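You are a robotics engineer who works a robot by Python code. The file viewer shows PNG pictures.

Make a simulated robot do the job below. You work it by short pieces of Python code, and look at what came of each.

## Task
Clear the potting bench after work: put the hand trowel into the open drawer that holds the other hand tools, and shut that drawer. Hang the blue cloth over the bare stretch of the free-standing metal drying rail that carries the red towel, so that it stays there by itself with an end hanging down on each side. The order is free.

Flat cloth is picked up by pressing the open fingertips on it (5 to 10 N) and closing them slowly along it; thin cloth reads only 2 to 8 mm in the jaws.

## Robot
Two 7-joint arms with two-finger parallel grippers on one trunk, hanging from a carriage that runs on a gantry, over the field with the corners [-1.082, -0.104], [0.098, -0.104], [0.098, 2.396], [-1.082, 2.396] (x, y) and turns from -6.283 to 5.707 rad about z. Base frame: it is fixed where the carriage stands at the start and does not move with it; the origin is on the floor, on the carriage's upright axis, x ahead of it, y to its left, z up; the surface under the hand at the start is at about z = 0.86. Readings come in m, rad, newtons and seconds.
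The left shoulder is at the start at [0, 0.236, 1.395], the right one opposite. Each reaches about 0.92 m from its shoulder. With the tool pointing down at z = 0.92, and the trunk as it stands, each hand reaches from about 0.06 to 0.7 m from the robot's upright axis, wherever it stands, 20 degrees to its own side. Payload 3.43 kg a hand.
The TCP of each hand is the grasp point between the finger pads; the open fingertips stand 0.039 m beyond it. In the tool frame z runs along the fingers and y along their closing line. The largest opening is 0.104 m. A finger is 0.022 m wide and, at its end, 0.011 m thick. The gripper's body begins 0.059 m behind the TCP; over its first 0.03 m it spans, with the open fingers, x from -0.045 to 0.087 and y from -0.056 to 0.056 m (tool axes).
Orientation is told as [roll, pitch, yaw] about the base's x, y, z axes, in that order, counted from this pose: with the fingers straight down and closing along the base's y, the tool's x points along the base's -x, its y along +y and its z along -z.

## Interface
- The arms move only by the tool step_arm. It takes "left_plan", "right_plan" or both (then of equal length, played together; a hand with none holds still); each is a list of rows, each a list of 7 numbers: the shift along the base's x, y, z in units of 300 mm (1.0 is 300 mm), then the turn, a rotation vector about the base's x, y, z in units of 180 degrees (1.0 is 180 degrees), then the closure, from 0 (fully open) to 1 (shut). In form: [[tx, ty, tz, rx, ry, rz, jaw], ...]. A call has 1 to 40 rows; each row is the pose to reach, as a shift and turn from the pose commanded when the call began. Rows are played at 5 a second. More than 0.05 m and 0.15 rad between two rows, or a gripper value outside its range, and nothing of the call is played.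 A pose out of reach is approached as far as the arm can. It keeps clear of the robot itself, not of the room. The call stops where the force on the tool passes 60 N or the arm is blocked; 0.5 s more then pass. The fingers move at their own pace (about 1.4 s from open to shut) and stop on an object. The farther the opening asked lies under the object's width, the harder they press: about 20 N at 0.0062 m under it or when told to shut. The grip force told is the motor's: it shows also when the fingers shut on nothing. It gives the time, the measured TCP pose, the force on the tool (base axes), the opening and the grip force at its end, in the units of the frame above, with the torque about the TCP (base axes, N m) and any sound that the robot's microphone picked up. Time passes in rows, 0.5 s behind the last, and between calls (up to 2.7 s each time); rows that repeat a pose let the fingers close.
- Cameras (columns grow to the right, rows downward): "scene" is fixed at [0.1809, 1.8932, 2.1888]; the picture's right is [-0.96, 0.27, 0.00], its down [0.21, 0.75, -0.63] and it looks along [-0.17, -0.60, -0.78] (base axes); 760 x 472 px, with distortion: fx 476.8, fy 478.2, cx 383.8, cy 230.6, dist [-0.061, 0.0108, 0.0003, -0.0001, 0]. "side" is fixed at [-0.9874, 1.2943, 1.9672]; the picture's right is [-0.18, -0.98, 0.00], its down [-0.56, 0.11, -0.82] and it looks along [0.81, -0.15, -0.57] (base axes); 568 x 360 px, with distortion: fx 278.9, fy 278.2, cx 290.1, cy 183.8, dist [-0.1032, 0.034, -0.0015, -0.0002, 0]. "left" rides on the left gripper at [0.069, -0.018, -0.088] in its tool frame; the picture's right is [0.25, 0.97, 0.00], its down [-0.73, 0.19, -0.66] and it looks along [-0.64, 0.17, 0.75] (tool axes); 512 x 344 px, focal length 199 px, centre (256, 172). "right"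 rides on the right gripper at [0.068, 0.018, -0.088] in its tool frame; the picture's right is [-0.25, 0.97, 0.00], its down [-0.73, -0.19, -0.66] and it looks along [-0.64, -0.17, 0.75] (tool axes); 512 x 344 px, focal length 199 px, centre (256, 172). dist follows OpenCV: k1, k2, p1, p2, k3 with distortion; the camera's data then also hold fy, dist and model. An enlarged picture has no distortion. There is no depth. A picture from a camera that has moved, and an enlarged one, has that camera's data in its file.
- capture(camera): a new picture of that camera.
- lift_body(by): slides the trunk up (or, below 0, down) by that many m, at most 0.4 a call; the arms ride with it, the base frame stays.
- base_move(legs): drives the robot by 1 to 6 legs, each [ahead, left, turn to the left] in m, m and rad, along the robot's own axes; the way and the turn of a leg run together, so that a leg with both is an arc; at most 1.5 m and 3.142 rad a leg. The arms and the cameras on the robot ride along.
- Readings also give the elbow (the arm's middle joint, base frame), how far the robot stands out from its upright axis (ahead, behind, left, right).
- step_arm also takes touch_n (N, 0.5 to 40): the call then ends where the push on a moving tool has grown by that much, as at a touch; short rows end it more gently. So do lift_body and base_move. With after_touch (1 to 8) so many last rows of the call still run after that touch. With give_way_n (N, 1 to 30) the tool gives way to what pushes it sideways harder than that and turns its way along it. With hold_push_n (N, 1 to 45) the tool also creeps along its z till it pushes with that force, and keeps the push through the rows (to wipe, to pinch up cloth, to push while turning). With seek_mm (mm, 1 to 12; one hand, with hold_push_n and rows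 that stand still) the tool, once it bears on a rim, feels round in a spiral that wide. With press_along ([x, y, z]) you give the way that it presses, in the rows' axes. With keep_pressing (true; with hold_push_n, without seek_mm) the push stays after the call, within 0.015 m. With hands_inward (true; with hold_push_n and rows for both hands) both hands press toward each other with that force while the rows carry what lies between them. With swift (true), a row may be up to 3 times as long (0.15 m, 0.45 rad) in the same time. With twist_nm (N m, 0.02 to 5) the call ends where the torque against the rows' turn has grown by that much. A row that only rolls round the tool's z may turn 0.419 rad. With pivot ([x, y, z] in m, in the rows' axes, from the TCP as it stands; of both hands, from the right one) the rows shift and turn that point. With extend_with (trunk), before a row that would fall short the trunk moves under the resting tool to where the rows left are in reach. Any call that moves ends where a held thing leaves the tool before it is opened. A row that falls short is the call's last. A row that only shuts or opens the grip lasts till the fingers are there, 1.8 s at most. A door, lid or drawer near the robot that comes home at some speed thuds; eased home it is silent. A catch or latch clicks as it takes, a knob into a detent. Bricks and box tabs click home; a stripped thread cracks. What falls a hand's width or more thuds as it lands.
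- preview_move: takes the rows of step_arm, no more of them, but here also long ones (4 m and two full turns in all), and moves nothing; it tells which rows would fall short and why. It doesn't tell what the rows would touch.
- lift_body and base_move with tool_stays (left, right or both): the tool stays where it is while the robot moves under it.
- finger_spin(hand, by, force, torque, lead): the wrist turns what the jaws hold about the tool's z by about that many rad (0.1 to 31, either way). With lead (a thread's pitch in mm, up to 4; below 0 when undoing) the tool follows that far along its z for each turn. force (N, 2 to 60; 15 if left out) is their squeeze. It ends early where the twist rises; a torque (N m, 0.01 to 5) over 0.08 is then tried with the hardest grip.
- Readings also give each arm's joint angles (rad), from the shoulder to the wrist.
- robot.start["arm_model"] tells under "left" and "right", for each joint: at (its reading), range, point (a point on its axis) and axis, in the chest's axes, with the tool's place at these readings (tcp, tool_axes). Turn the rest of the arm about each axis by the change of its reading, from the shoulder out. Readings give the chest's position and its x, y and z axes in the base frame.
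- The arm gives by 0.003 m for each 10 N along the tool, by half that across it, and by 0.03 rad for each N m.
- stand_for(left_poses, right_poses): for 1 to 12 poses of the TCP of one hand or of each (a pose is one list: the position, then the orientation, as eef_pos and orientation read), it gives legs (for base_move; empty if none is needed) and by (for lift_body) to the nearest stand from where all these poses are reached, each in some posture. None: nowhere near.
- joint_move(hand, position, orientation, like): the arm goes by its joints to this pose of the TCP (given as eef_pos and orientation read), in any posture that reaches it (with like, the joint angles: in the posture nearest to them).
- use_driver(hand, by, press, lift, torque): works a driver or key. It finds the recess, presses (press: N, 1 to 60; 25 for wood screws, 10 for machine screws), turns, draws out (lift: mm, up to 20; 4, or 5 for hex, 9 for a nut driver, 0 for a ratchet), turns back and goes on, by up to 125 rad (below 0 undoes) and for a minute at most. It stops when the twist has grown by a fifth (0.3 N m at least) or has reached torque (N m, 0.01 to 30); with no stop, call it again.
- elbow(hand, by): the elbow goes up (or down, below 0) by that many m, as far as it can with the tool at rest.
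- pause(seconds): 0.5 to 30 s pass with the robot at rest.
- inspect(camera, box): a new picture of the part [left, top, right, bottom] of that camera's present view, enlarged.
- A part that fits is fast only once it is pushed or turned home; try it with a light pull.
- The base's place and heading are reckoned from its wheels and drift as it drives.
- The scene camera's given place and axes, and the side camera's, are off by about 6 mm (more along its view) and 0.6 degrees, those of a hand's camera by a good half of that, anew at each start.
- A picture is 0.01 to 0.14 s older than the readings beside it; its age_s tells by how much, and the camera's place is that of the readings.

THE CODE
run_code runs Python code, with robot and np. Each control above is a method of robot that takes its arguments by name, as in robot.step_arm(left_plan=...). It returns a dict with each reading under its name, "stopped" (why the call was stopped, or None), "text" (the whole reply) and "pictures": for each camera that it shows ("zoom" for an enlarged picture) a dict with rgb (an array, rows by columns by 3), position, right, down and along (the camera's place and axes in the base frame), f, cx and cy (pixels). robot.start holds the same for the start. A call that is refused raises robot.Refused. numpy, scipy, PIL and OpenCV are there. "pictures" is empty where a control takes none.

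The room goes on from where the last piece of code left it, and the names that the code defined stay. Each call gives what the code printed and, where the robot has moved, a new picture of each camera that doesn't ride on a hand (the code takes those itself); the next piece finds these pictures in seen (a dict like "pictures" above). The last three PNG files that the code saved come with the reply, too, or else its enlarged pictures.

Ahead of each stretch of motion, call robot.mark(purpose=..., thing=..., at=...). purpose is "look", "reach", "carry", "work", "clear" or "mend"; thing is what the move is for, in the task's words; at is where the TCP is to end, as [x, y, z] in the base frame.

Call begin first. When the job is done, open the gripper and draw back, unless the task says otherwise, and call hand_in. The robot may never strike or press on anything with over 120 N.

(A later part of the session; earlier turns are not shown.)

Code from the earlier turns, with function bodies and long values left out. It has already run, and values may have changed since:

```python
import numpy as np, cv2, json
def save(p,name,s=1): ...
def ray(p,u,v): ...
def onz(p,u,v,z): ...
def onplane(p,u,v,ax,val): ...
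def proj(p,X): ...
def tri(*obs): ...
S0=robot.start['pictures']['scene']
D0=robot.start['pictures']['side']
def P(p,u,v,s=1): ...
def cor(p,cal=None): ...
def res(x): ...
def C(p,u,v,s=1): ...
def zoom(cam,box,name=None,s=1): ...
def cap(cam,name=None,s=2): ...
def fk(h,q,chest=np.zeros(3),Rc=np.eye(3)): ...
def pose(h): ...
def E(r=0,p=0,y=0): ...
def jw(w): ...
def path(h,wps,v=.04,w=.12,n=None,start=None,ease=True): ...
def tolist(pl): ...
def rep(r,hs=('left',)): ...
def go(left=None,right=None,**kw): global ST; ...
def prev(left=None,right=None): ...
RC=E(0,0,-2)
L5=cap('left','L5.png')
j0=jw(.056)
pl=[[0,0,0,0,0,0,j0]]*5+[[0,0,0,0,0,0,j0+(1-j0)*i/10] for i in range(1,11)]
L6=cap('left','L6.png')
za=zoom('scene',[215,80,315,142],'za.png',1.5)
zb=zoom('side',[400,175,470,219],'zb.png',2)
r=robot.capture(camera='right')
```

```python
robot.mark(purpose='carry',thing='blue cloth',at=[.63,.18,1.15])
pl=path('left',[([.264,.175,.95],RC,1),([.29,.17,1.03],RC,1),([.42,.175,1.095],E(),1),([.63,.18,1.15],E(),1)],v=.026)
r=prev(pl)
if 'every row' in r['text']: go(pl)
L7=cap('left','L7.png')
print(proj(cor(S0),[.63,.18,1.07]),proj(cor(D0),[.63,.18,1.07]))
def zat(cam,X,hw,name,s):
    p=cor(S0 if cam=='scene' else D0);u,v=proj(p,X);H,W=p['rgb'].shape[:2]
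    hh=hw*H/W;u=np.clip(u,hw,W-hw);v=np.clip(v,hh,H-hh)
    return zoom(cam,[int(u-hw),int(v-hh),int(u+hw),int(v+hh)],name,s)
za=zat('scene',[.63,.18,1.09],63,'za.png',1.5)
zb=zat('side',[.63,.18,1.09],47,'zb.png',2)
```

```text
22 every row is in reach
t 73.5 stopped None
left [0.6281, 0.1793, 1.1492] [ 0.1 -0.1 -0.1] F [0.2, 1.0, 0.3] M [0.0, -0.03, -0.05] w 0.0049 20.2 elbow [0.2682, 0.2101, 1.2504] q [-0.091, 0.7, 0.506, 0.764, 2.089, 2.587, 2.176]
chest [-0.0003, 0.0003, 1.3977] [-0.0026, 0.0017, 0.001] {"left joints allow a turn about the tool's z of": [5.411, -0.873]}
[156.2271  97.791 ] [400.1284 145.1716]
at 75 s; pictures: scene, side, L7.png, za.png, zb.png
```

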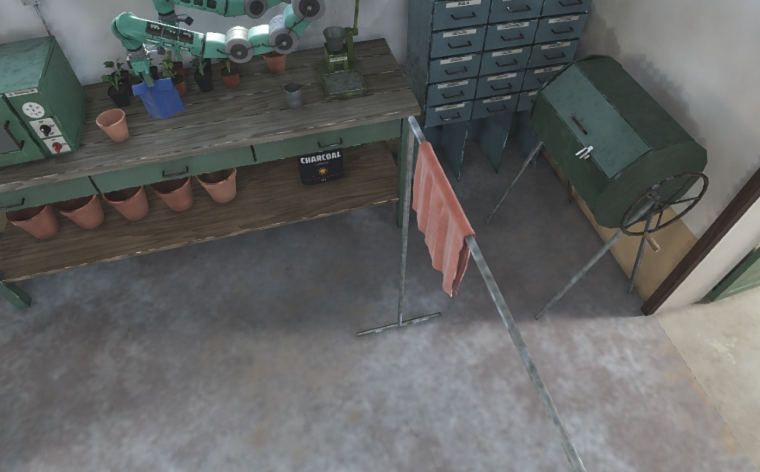

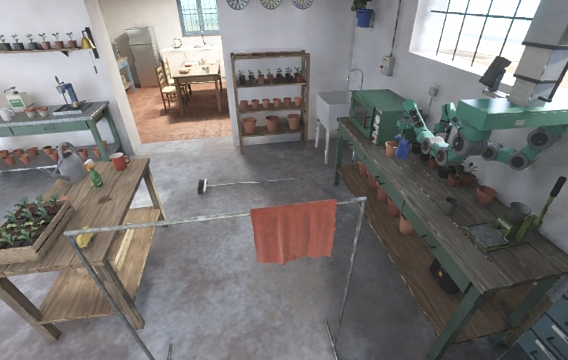

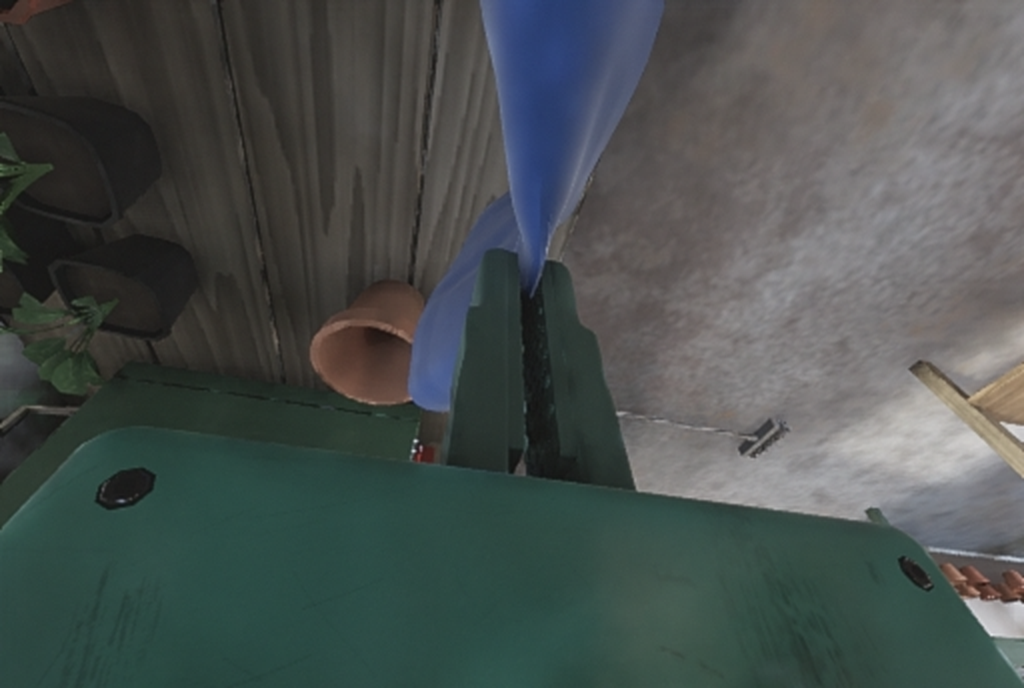

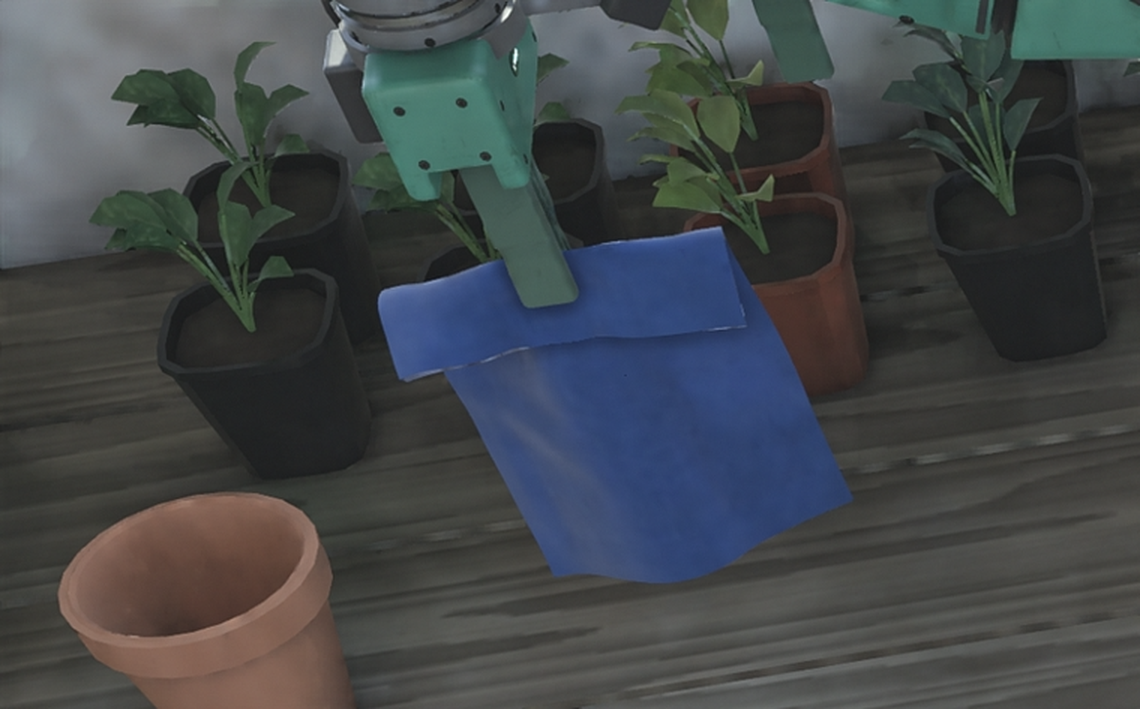

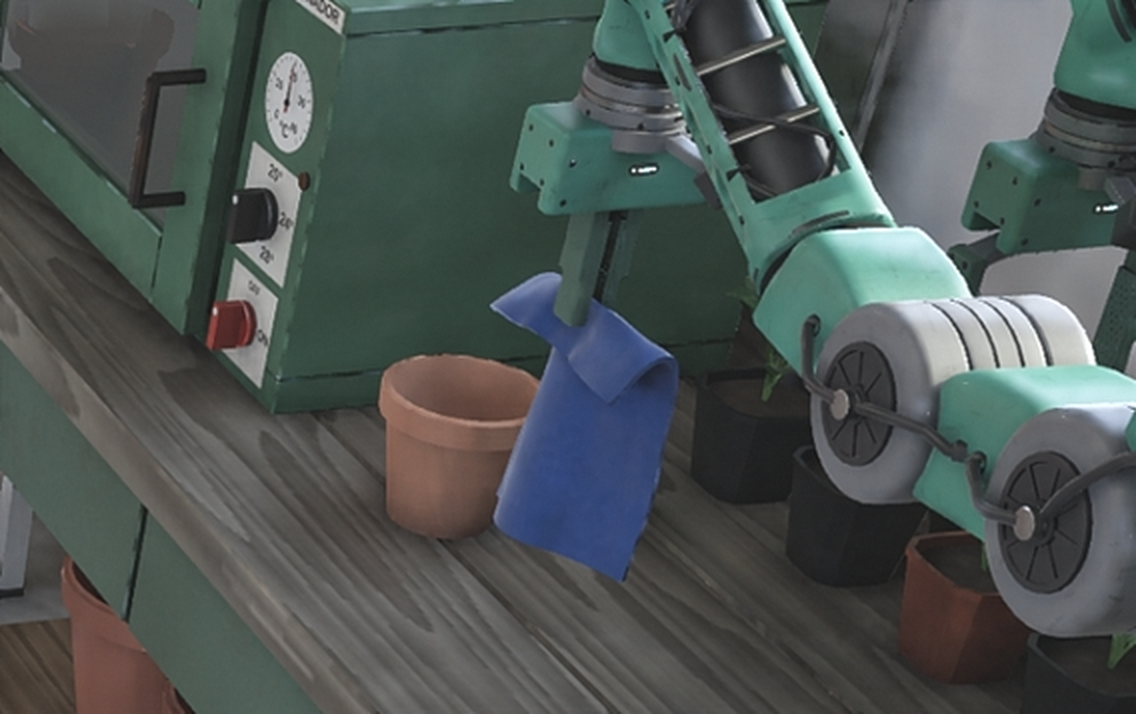

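```python
print('bottom corner',tri(C(za,852,500,1.5),C(zb,624,581,2)))
print('flap corner',tri(C(za,745,326,1.5),C(zb,609,402,2)),tri(C(za,401,380,1.5),C(zb,490,306,2)))
print('ridge',tri(C(za,721,227,1.5),C(zb,668,356,2)))
print('bottom mid',onplane(*C(za,690,580,1.5),1,.182),'flap mid',onplane(*C(za,570,342,1.5),1,.187))
robot.mark(purpose='carry',thing='blue cloth',at=[-.11,1.58,1.375])
r=robot.lift_body(by=.225);ST=r;rep(r,('left','right'))
if not r['stopped'] and r['left_gripper_width']>.002:
    r=robot.base_move(legs=[[.075,.95,0],[0,0,float(np.pi/2)]]);ST=r;rep(r,('left','right'));print(r['chest axes'])
L8=cap('left','L8.png')
za=zat('scene',[-.15,1.58,1.32],150,'za.png',1.5)
zb=zat('side',[-.15,1.58,1.32],80,'zb.png',2)
```

```text
bottom corner (array([0.5475, 0.1595, 0.9854]), [0.0004, 0.0004])
flap corner (array([0.5542, 0.1972, 1.1081]), [0.0005, 0.0005]) (array([0.6995, 0.1951, 1.105 ]), [0.0005, 0.0005])
ridge (array([0.5543, 0.1655, 1.1363]), [0.0007, 0.0007])
bottom mid [0.6253 0.182  0.9717] flap mid [0.6289 0.187  1.1063]
t 77.7 stopped None
left [0.6291, 0.1785, 1.3737] [ 0.1 -0.1 -0.1] F [0.5, -0.5, 0.0] M [-0.05, 0.02, -0.03] w 0.0049 19.7 elbow [0.2663, 0.2118, 1.4768] q [-0.091, 0.698, 0.531, 0.738, 2.094, 2.578, 2.182]
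right [0.5238, -0.0501, 1.3743] [ 0.  -0.1 -0.1] F [-0.6, -0.1, -0.1] M [-0.03, 0.02, 0.03] w 0.1042 0.1 elbow [0.1957, -0.165, 1.4423] q [-0.34, 0.26, 0.965, 0.836, 1.843, 2.864, 2.183]
chest [-0.0004, -0.0008, 1.6201] [-0.0026, 0.0017, 0.001] {}
t 86.8 stopped None
left [-0.104, 1.5674, 1.3731] [ 0.1 -0.1 89.3] F [-0.4, 1.3, 0.3] M [-0.01, 0.06, -0.08] w 0.0049 20.0 elbow [-0.1377, 1.2093, 1.4777] q [-0.091, 0.7, 0.531, 0.737, 2.093, 2.58, 2.18]
right [0.124, 1.4621, 1.3754] [ 0.   0.1 89.7] F [-0.3, -0.2, -0.5] M [-0.02, -0.02, -0.01] w 0.1042 0.0 elbow [0.2403, 1.1312, 1.445] q [-0.34, 0.262, 0.969, 0.833, 1.841, 2.866, 2.182]
chest [0.0712, 0.9375, 1.6201] [0.0691, 0.9359, 1.564] {}
[[0.0074, 1.0, 0.0], [-1.0, 0.0074, -0.0001], [-0.0001, 0.0, 1.0]]
at 88 s; pictures: scene, side, L8.png, za.png, zb.png
```

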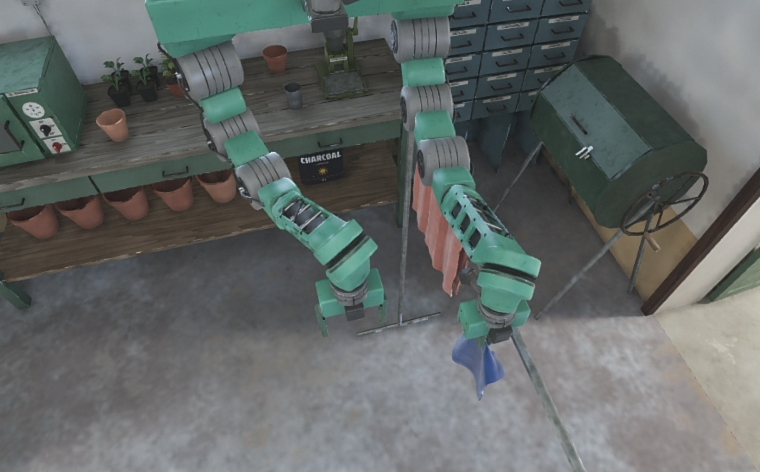

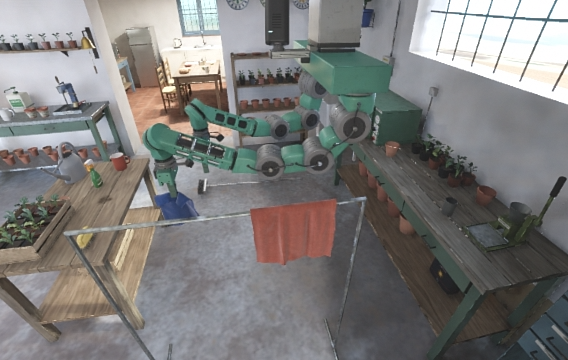

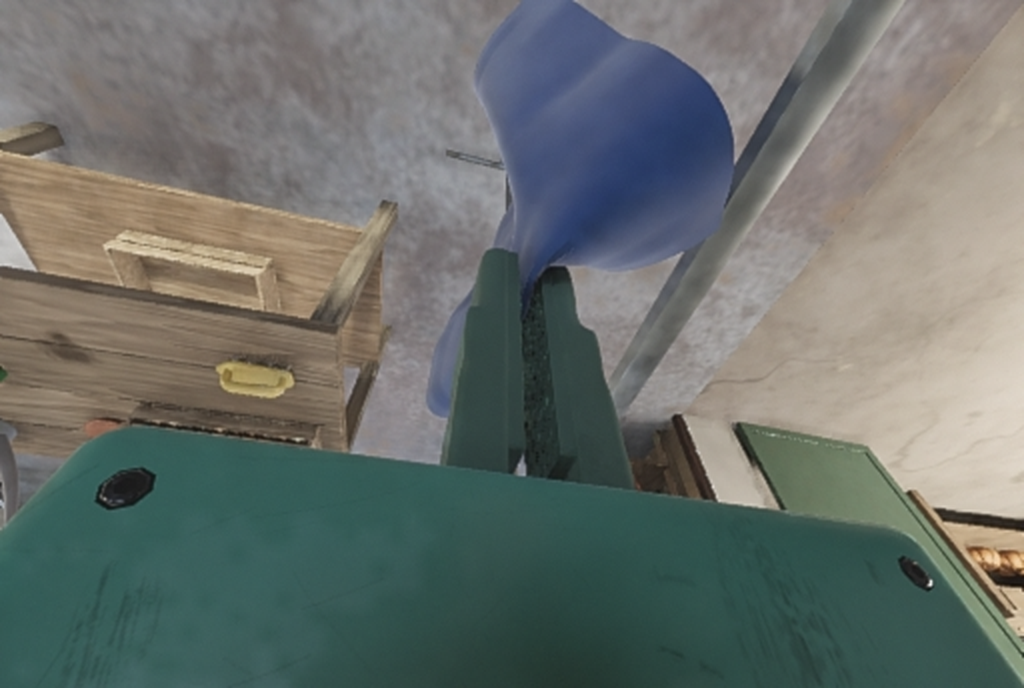

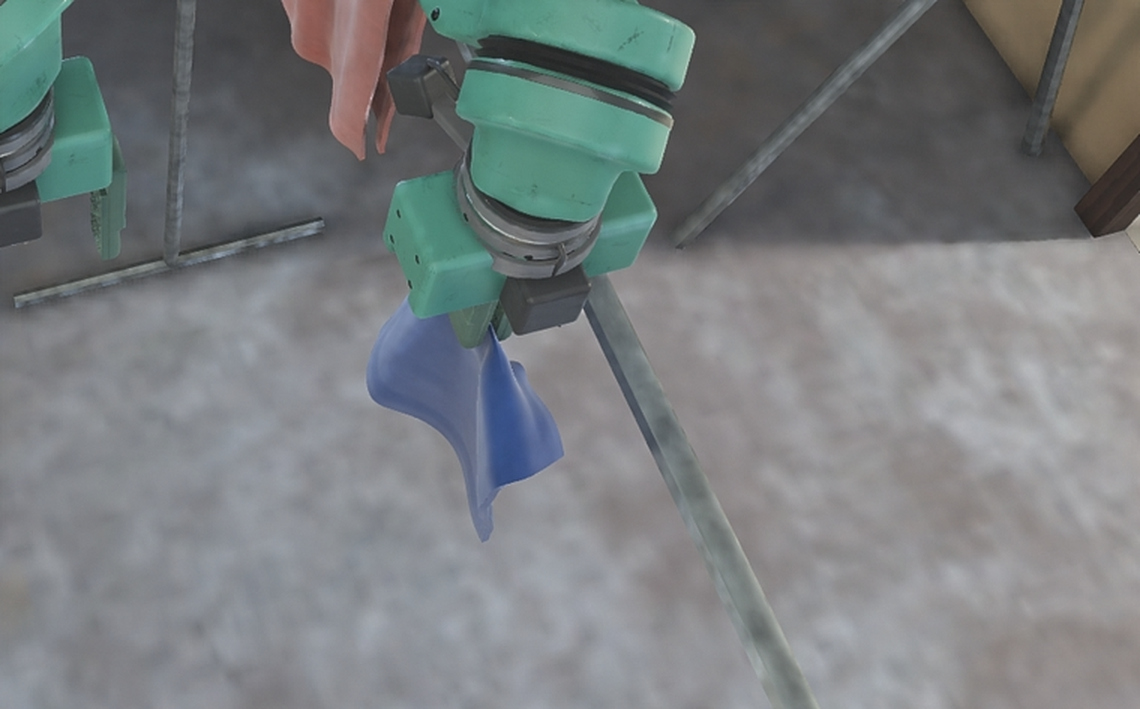

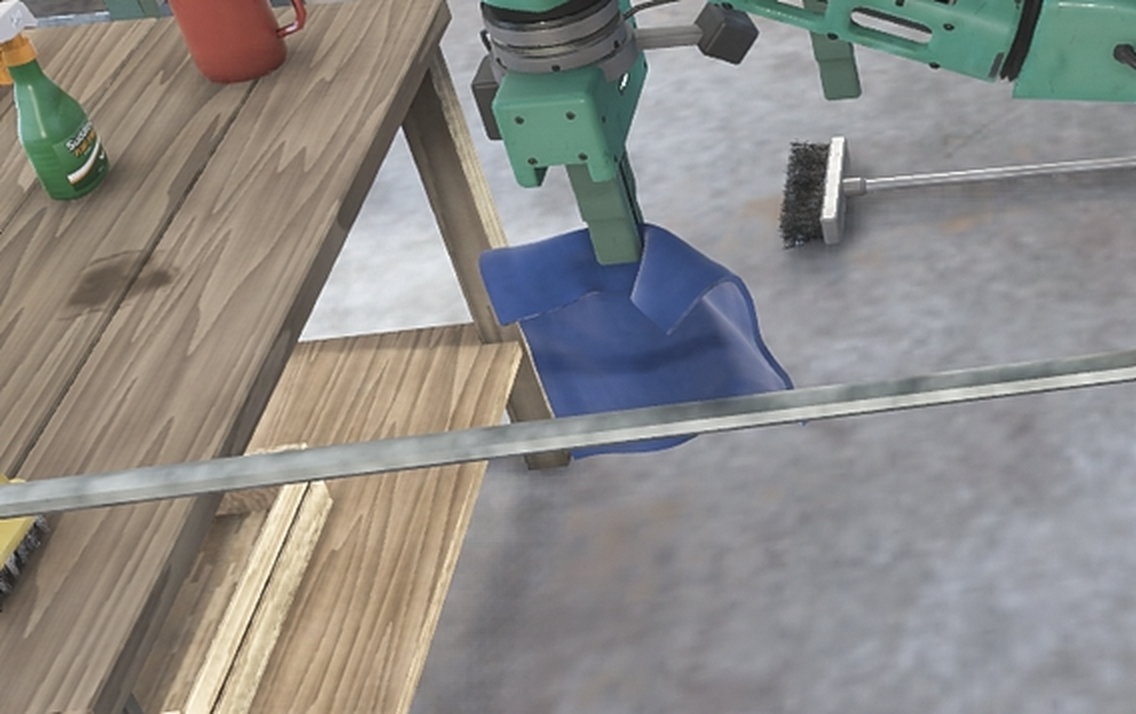

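```python
print('inner tip (+x finger,+y edge) / outer',onz(*C(za,470,348,1.5),1.3535),onz(*C(zb,620,263,2),1.3535))
print('expected',[-.104+.008,1.5674+.011],[-.104-.0135,1.5674])
# rail edges as angles in the x-z plane
def ang(p,u,v,s):
    o,d=ray(*C(p,u,v,s));return o[[0,2]],np.arctan2(d[2],d[0])
E_={'scene':[(za,692,550,1.5),(za,736,550,1.5)],'side':[(zb,760,393,2),(zb,760,425,2)],'left':[(L8,780,85,2),(L8,845,95,2)]}
ls={}
for k,e in E_.items():
    o,a=ang(*e[0]);_,b=ang(*e[1]);ls[k]=(o,(a+b)/2,abs(a-b))
def isect(a,b):
    (o1,a1,w1),(o2,a2,w2)=ls[a],ls[b];d1=np.array([np.cos(a1),np.sin(a1)]);d2=np.array([np.cos(a2),np.sin(a2)])
    t=np.linalg.solve(np.c_[d1,-d2],o2-o1);return o1+t[0]*d1,t*[w1,w2]
print(isect('scene','side'),isect('left','side'))
o,a,w=ls['left'];t=(1.30-o[1])/np.sin(a);print('rail x by hand cam',o[0]+t*np.cos(a),t*w)
def RY(t): return E(0,-t,0)*E(0,0,90)
print(RY(40).apply([0,0,-1]))
def tipw(x,z,t,j=1,y=1.567): return (np.array([x,y,z])+RY(t).apply([0,0,.02]),RY(t),j)
pl=path('left',[tipw(-.17,1.358,8),tipw(-.21,1.348,22),tipw(-.232,1.325,33),tipw(-.236,1.30,40)],v=.014,w=.08)
prev(pl)
za=zat('scene',[-.15,1.58,1.32],100,'za2.png',1.5)
zb2=zat('side',[-.13,1.57,1.30],47,'zb2.png',2)
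```

```text
inner tip (+x finger,+y edge) / outer [-0.0928  1.5801  1.3535] [-0.1164  1.5646  1.3535]
expected [-0.096, 1.5783999999999998] [-0.1175, 1.5674]
(array([-0.1875,  1.2981]), array([0.0197, 0.017 ])) (array([-0.1912,  1.3012]), array([0.0199, 0.017 ]))
rail x by hand cam -0.19203650078368956 0.02006575132357626
[ 0.6428  0.     -0.766 ]
15 left hand would fall short: row 15 (row 15: joint 5 at its end (1 is at the shoulder); short by 0.006 m and 0.017 rad; another posture of the arm reaches the last pose; with extend_with the robot looks for a place from which the rows are in reach)
at 88 s; pictures: scene, side, za2.png, zb2.png
```

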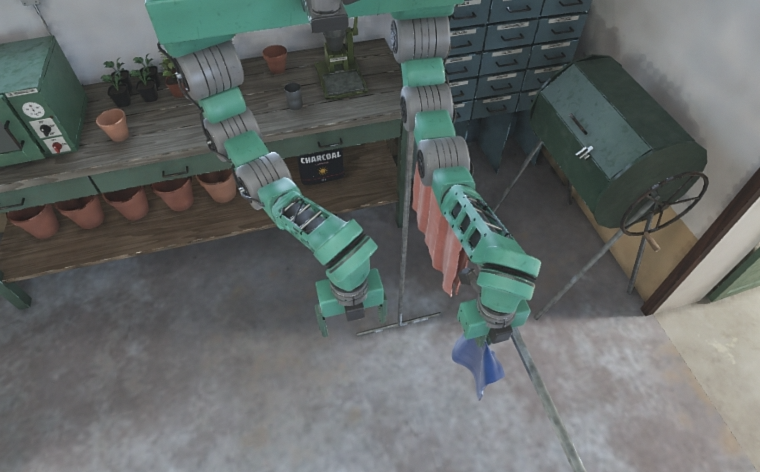

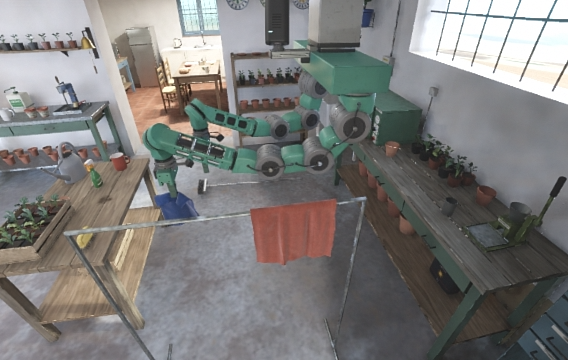

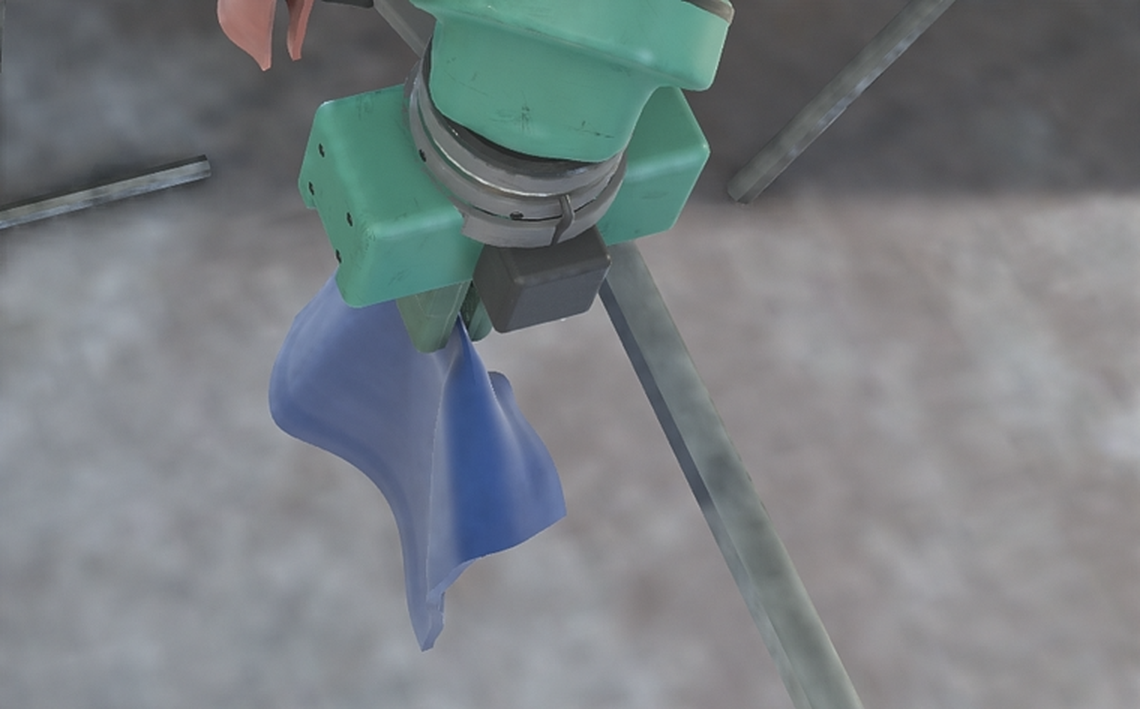

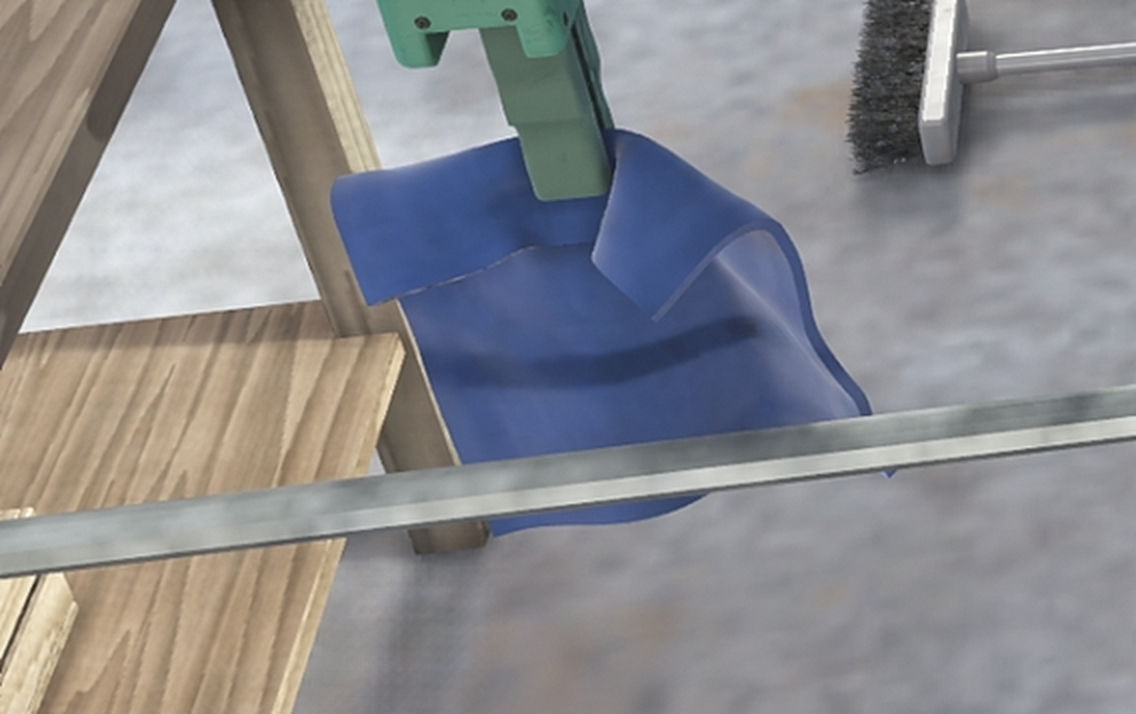

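```python
pl=path('left',[tipw(-.145,1.370,3),tipw(-.19,1.369,10),tipw(-.227,1.350,18),tipw(-.246,1.315,25),tipw(-.241,1.286,30)],v=.014,w=.08)
r=prev(pl)
if 'every row' in r['text']:
    robot.mark(purpose='carry',thing='blue cloth',at=tipw(-.241,1.286,30)[0].tolist())
    go(pl)
L9=cap('left','L9.png')
za=zat('scene',[-.2,1.57,1.29],100,'za.png',1.5)
zb=zat('side',[-.2,1.57,1.29],55,'zb.png',2)
```

```text
17 every row is in reach
t 92.1 stopped None
left [-0.2498, 1.5667, 1.3045] [-29.9   0.   89.9] F [0.4, 0.9, -0.5] M [0.0, 0.07, -0.01] w 0.0049 19.9 elbow [-0.2454, 1.205, 1.4649] q [0.304, 0.836, 0.223, 0.677, 2.777, 2.368, 2.075]
chest [0.0712, 0.9375, 1.6201] [0.0691, 0.9359, 1.564] {"left joints allow a turn about the tool's z of": [5.061, -0.873]}
at 93 s; pictures: scene, side, L9.png, za.png, zb.png
```

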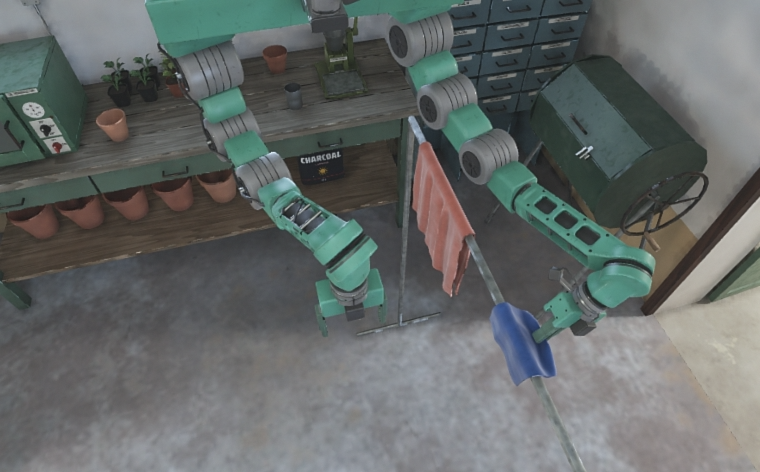

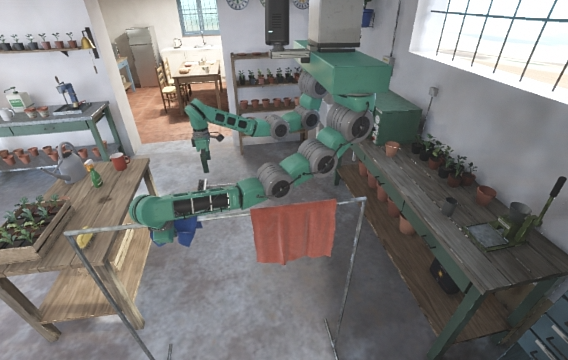

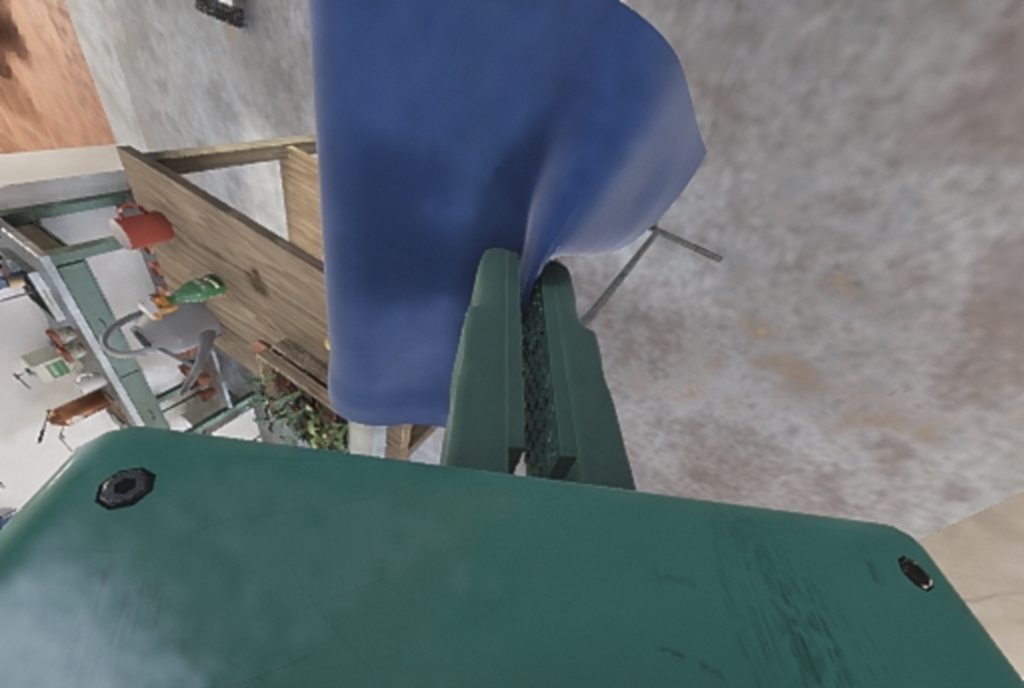

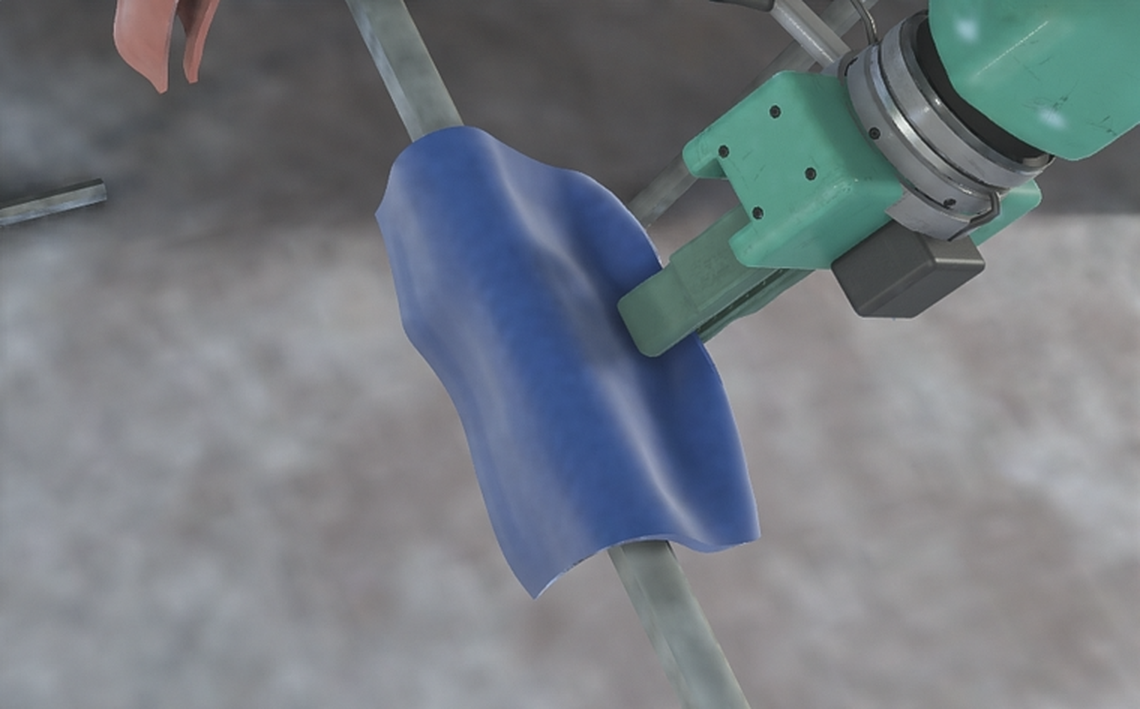

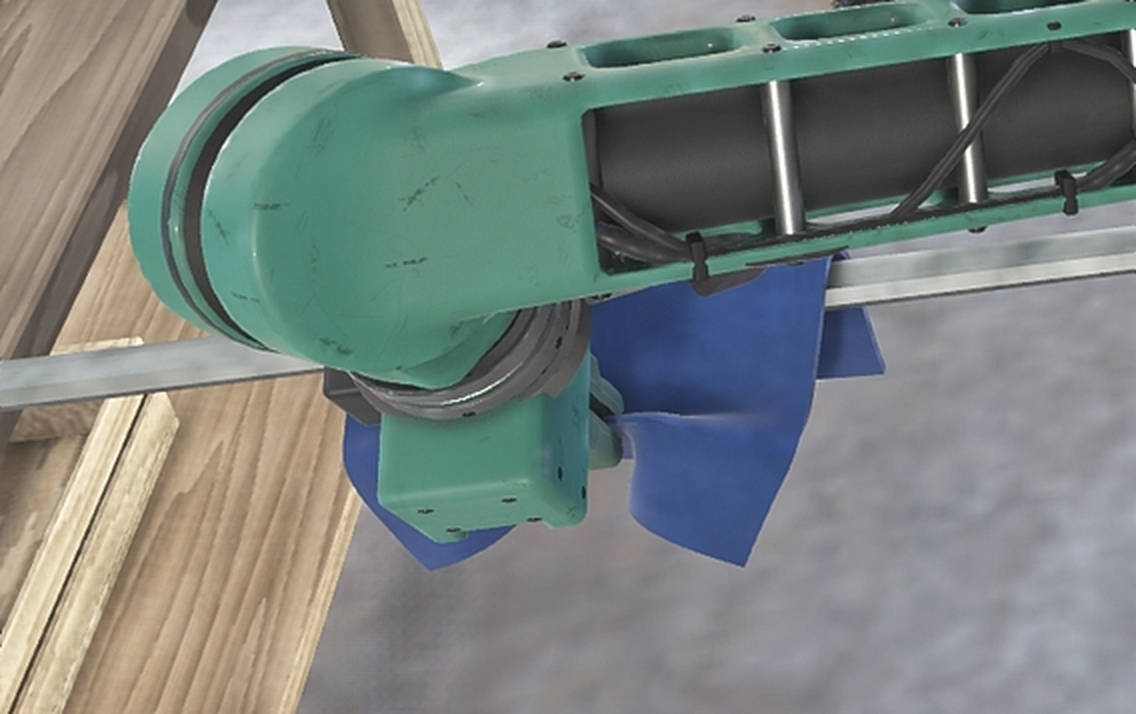

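```python
print('tail corner -y',tri(C(za,376,214,1.5),C(zb,886,373,2)))
print('tail corner +y',onplane(*C(za,534,599,1.5),1,1.645),onplane(*C(za,534,599,1.5),1,1.64),'edge on rail',onz(*C(za,645,536,1.5),1.314),onz(*C(za,447,127,1.5),1.314))
print('flap corner -y',tri(C(L9,706,151,2),C(zb,745,567,2)))
R9=cap('right','R9.png')
```

```text
tail corner -y (array([-0.1759,  1.4771,  1.2399]), [0.0011, 0.0011])
tail corner +y [-0.1588  1.645   1.2692] [-0.1656  1.64    1.2509] edge on rail [-0.1878  1.6475  1.314 ] [-0.1884  1.4842  1.314 ]
flap corner -y (array([-0.2697,  1.5191,  1.2419]), [0.0014, 0.0014])
at 93 s; pictures: R9.png
```

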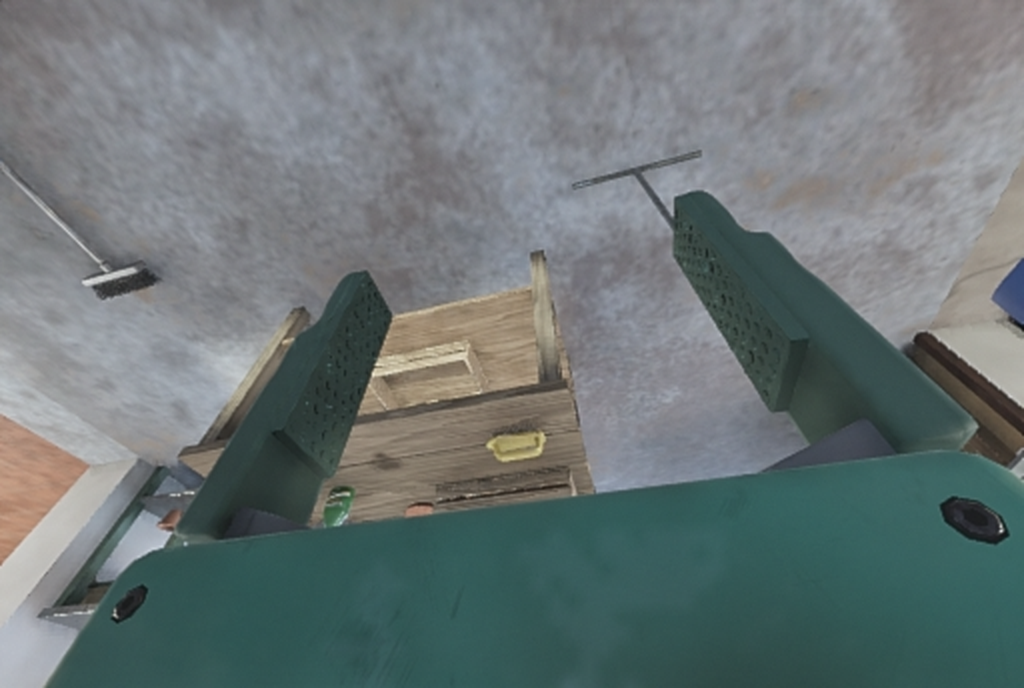

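```python
print('tail corner +y',tri(C(za,534,599,1.5),C(R9,992,297,2)))
for x in(-.18,-.175,-.17): print(onplane(*C(za,450,398,1.5),0,x))
zr=zoom('right',[452,115,512,185],'zr.png',2)
```

```text
tail corner +y (array([-0.173 ,  1.6345,  1.2306]), [0.0002, 0.0002])
[-0.18    1.5504  1.2196]
[-0.175   1.5552  1.233 ]
[-0.17    1.56    1.2463]
at 93 s; pictures: zr.png
```

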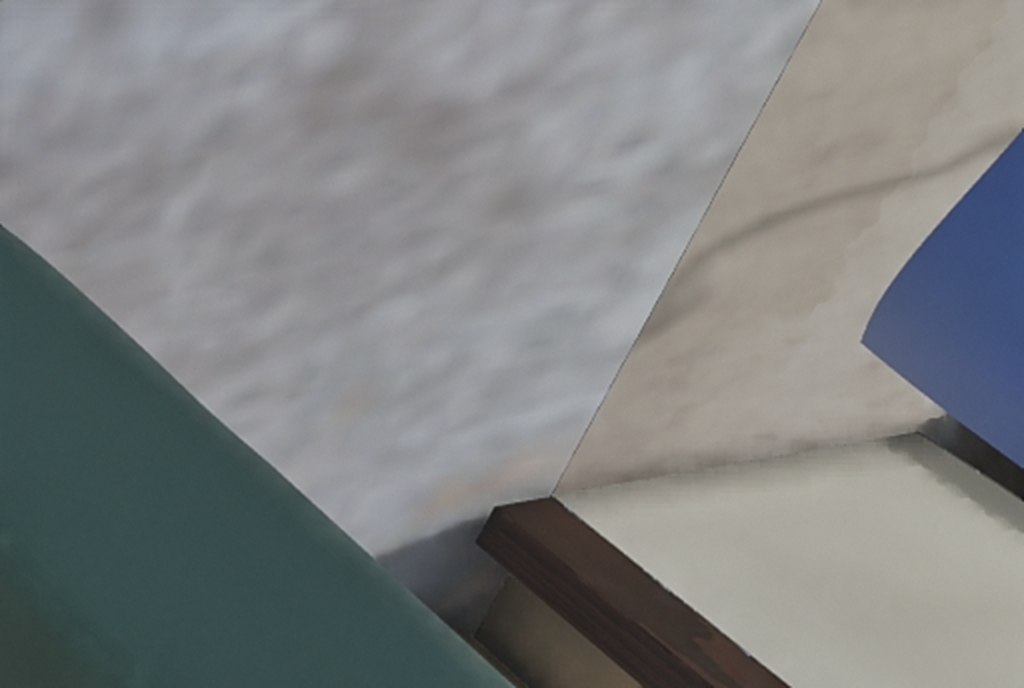

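```python
robot.mark(purpose='carry',thing='blue cloth',at=tipw(-.232,1.291,30)[0].tolist())
pl=path('left',[tipw(-.232,1.291,30)],v=.004,ease=False)
pl+= [pl[-1][:6]+[jw(.026)]]
go(pl)
L10=cap('left','L10.png')
za=zat('scene',[-.2,1.57,1.29],100,'za.png',1.5)
zb=zat('side',[-.2,1.57,1.29],55,'zb.png',2)
```

```text
t 94.0 stopped None
left [-0.2416, 1.5676, 1.3077] [-30.1   0.   89.9] F [-0.6, -0.7, 0.5] M [0.0, -0.01, -0.05] w 0.0253 0.1 elbow [-0.2451, 1.2083, 1.4632] q [0.293, 0.82, 0.236, 0.693, 2.772, 2.382, 2.084]
chest [0.0711, 0.9375, 1.6201] [0.0691, 0.9359, 1.564] {"left joints allow a turn about the tool's z of": [5.061, -0.873]}
at 96 s; pictures: scene, side, L10.png, za.png, zb.png
```

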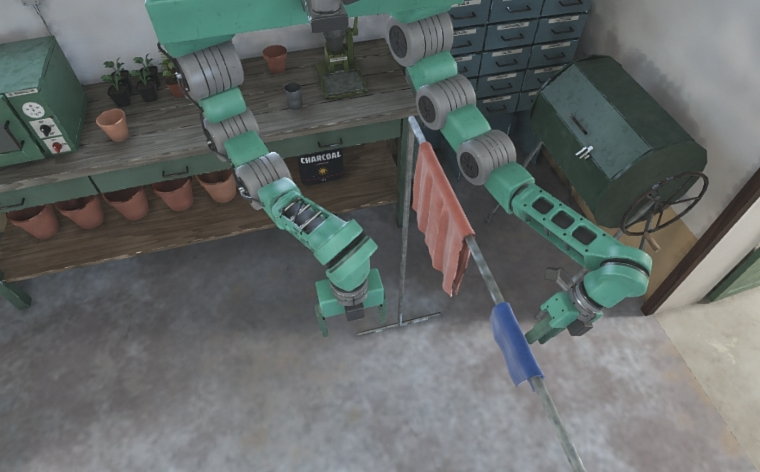

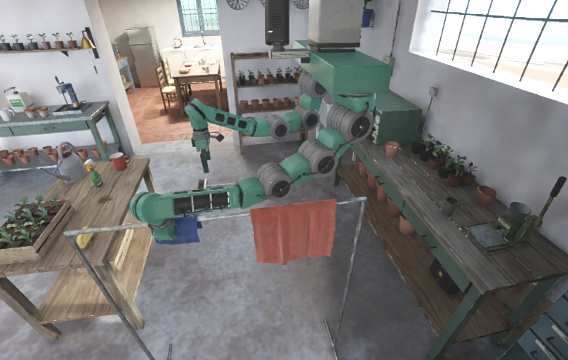

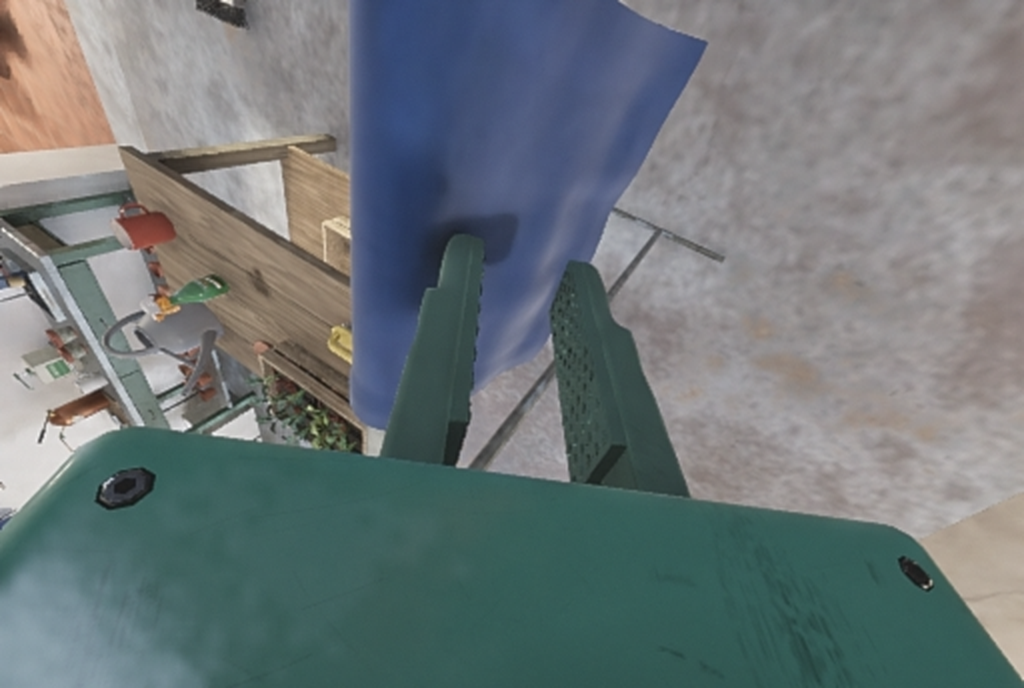

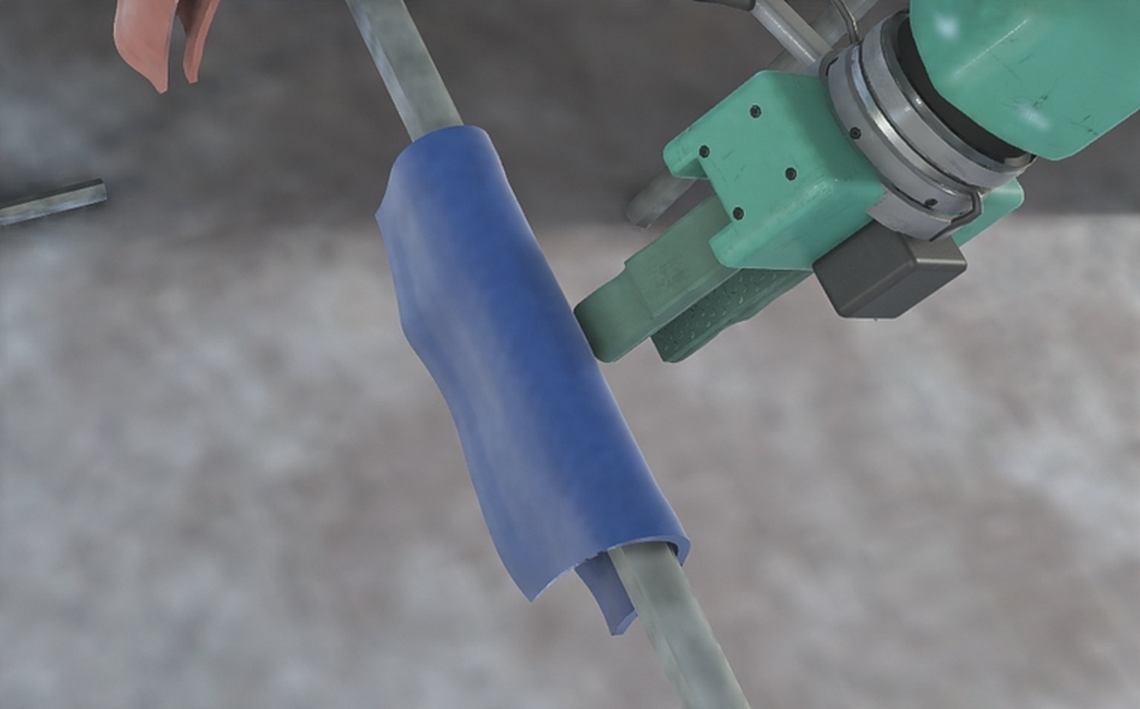

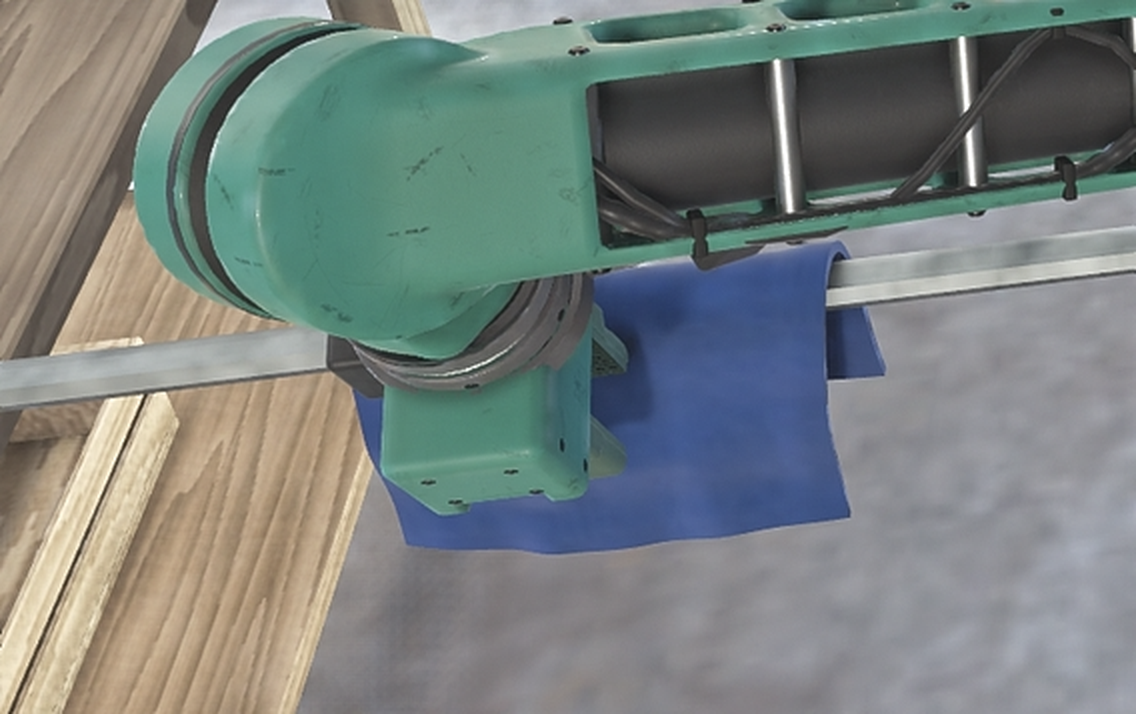

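```python
pl=path('left',[([-.275,1.565,1.335],RY(27),jw(.03)),([-.34,1.53,1.44],RY(10),0)],v=.032)
r=prev(pl)
if 'every row' in r['text']:
    robot.mark(purpose='clear',thing='blue cloth',at=[-.34,1.53,1.44])
    go(pl)
za=zat('scene',[-.2,1.57,1.29],100,'za.png',1.5)
zb=zat('side',[-.2,1.57,1.29],55,'zb.png',2)
zc=zoom('scene',[80,20,440,244],'zc.png',1.5)
```

```text
8 every row is in reach
t 101.1 stopped None
left [-0.341, 1.5296, 1.4413] [-10.   -0.2  90.2] F [-0.1, -0.5, -1.0] M [-0.02, 0.0, 0.0] w 0.1034 0.0 elbow [-0.2578, 1.1922, 1.528] q [0.356, 0.723, 0.789, 0.496, 2.047, 2.848, 1.599]
chest [0.0711, 0.9375, 1.6201] [0.0691, 0.9359, 1.564] {"left joints allow a turn about the tool's z of": [4.887, -1.396]}
at 101 s; pictures: scene, side, za.png, zb.png, zc.png
```

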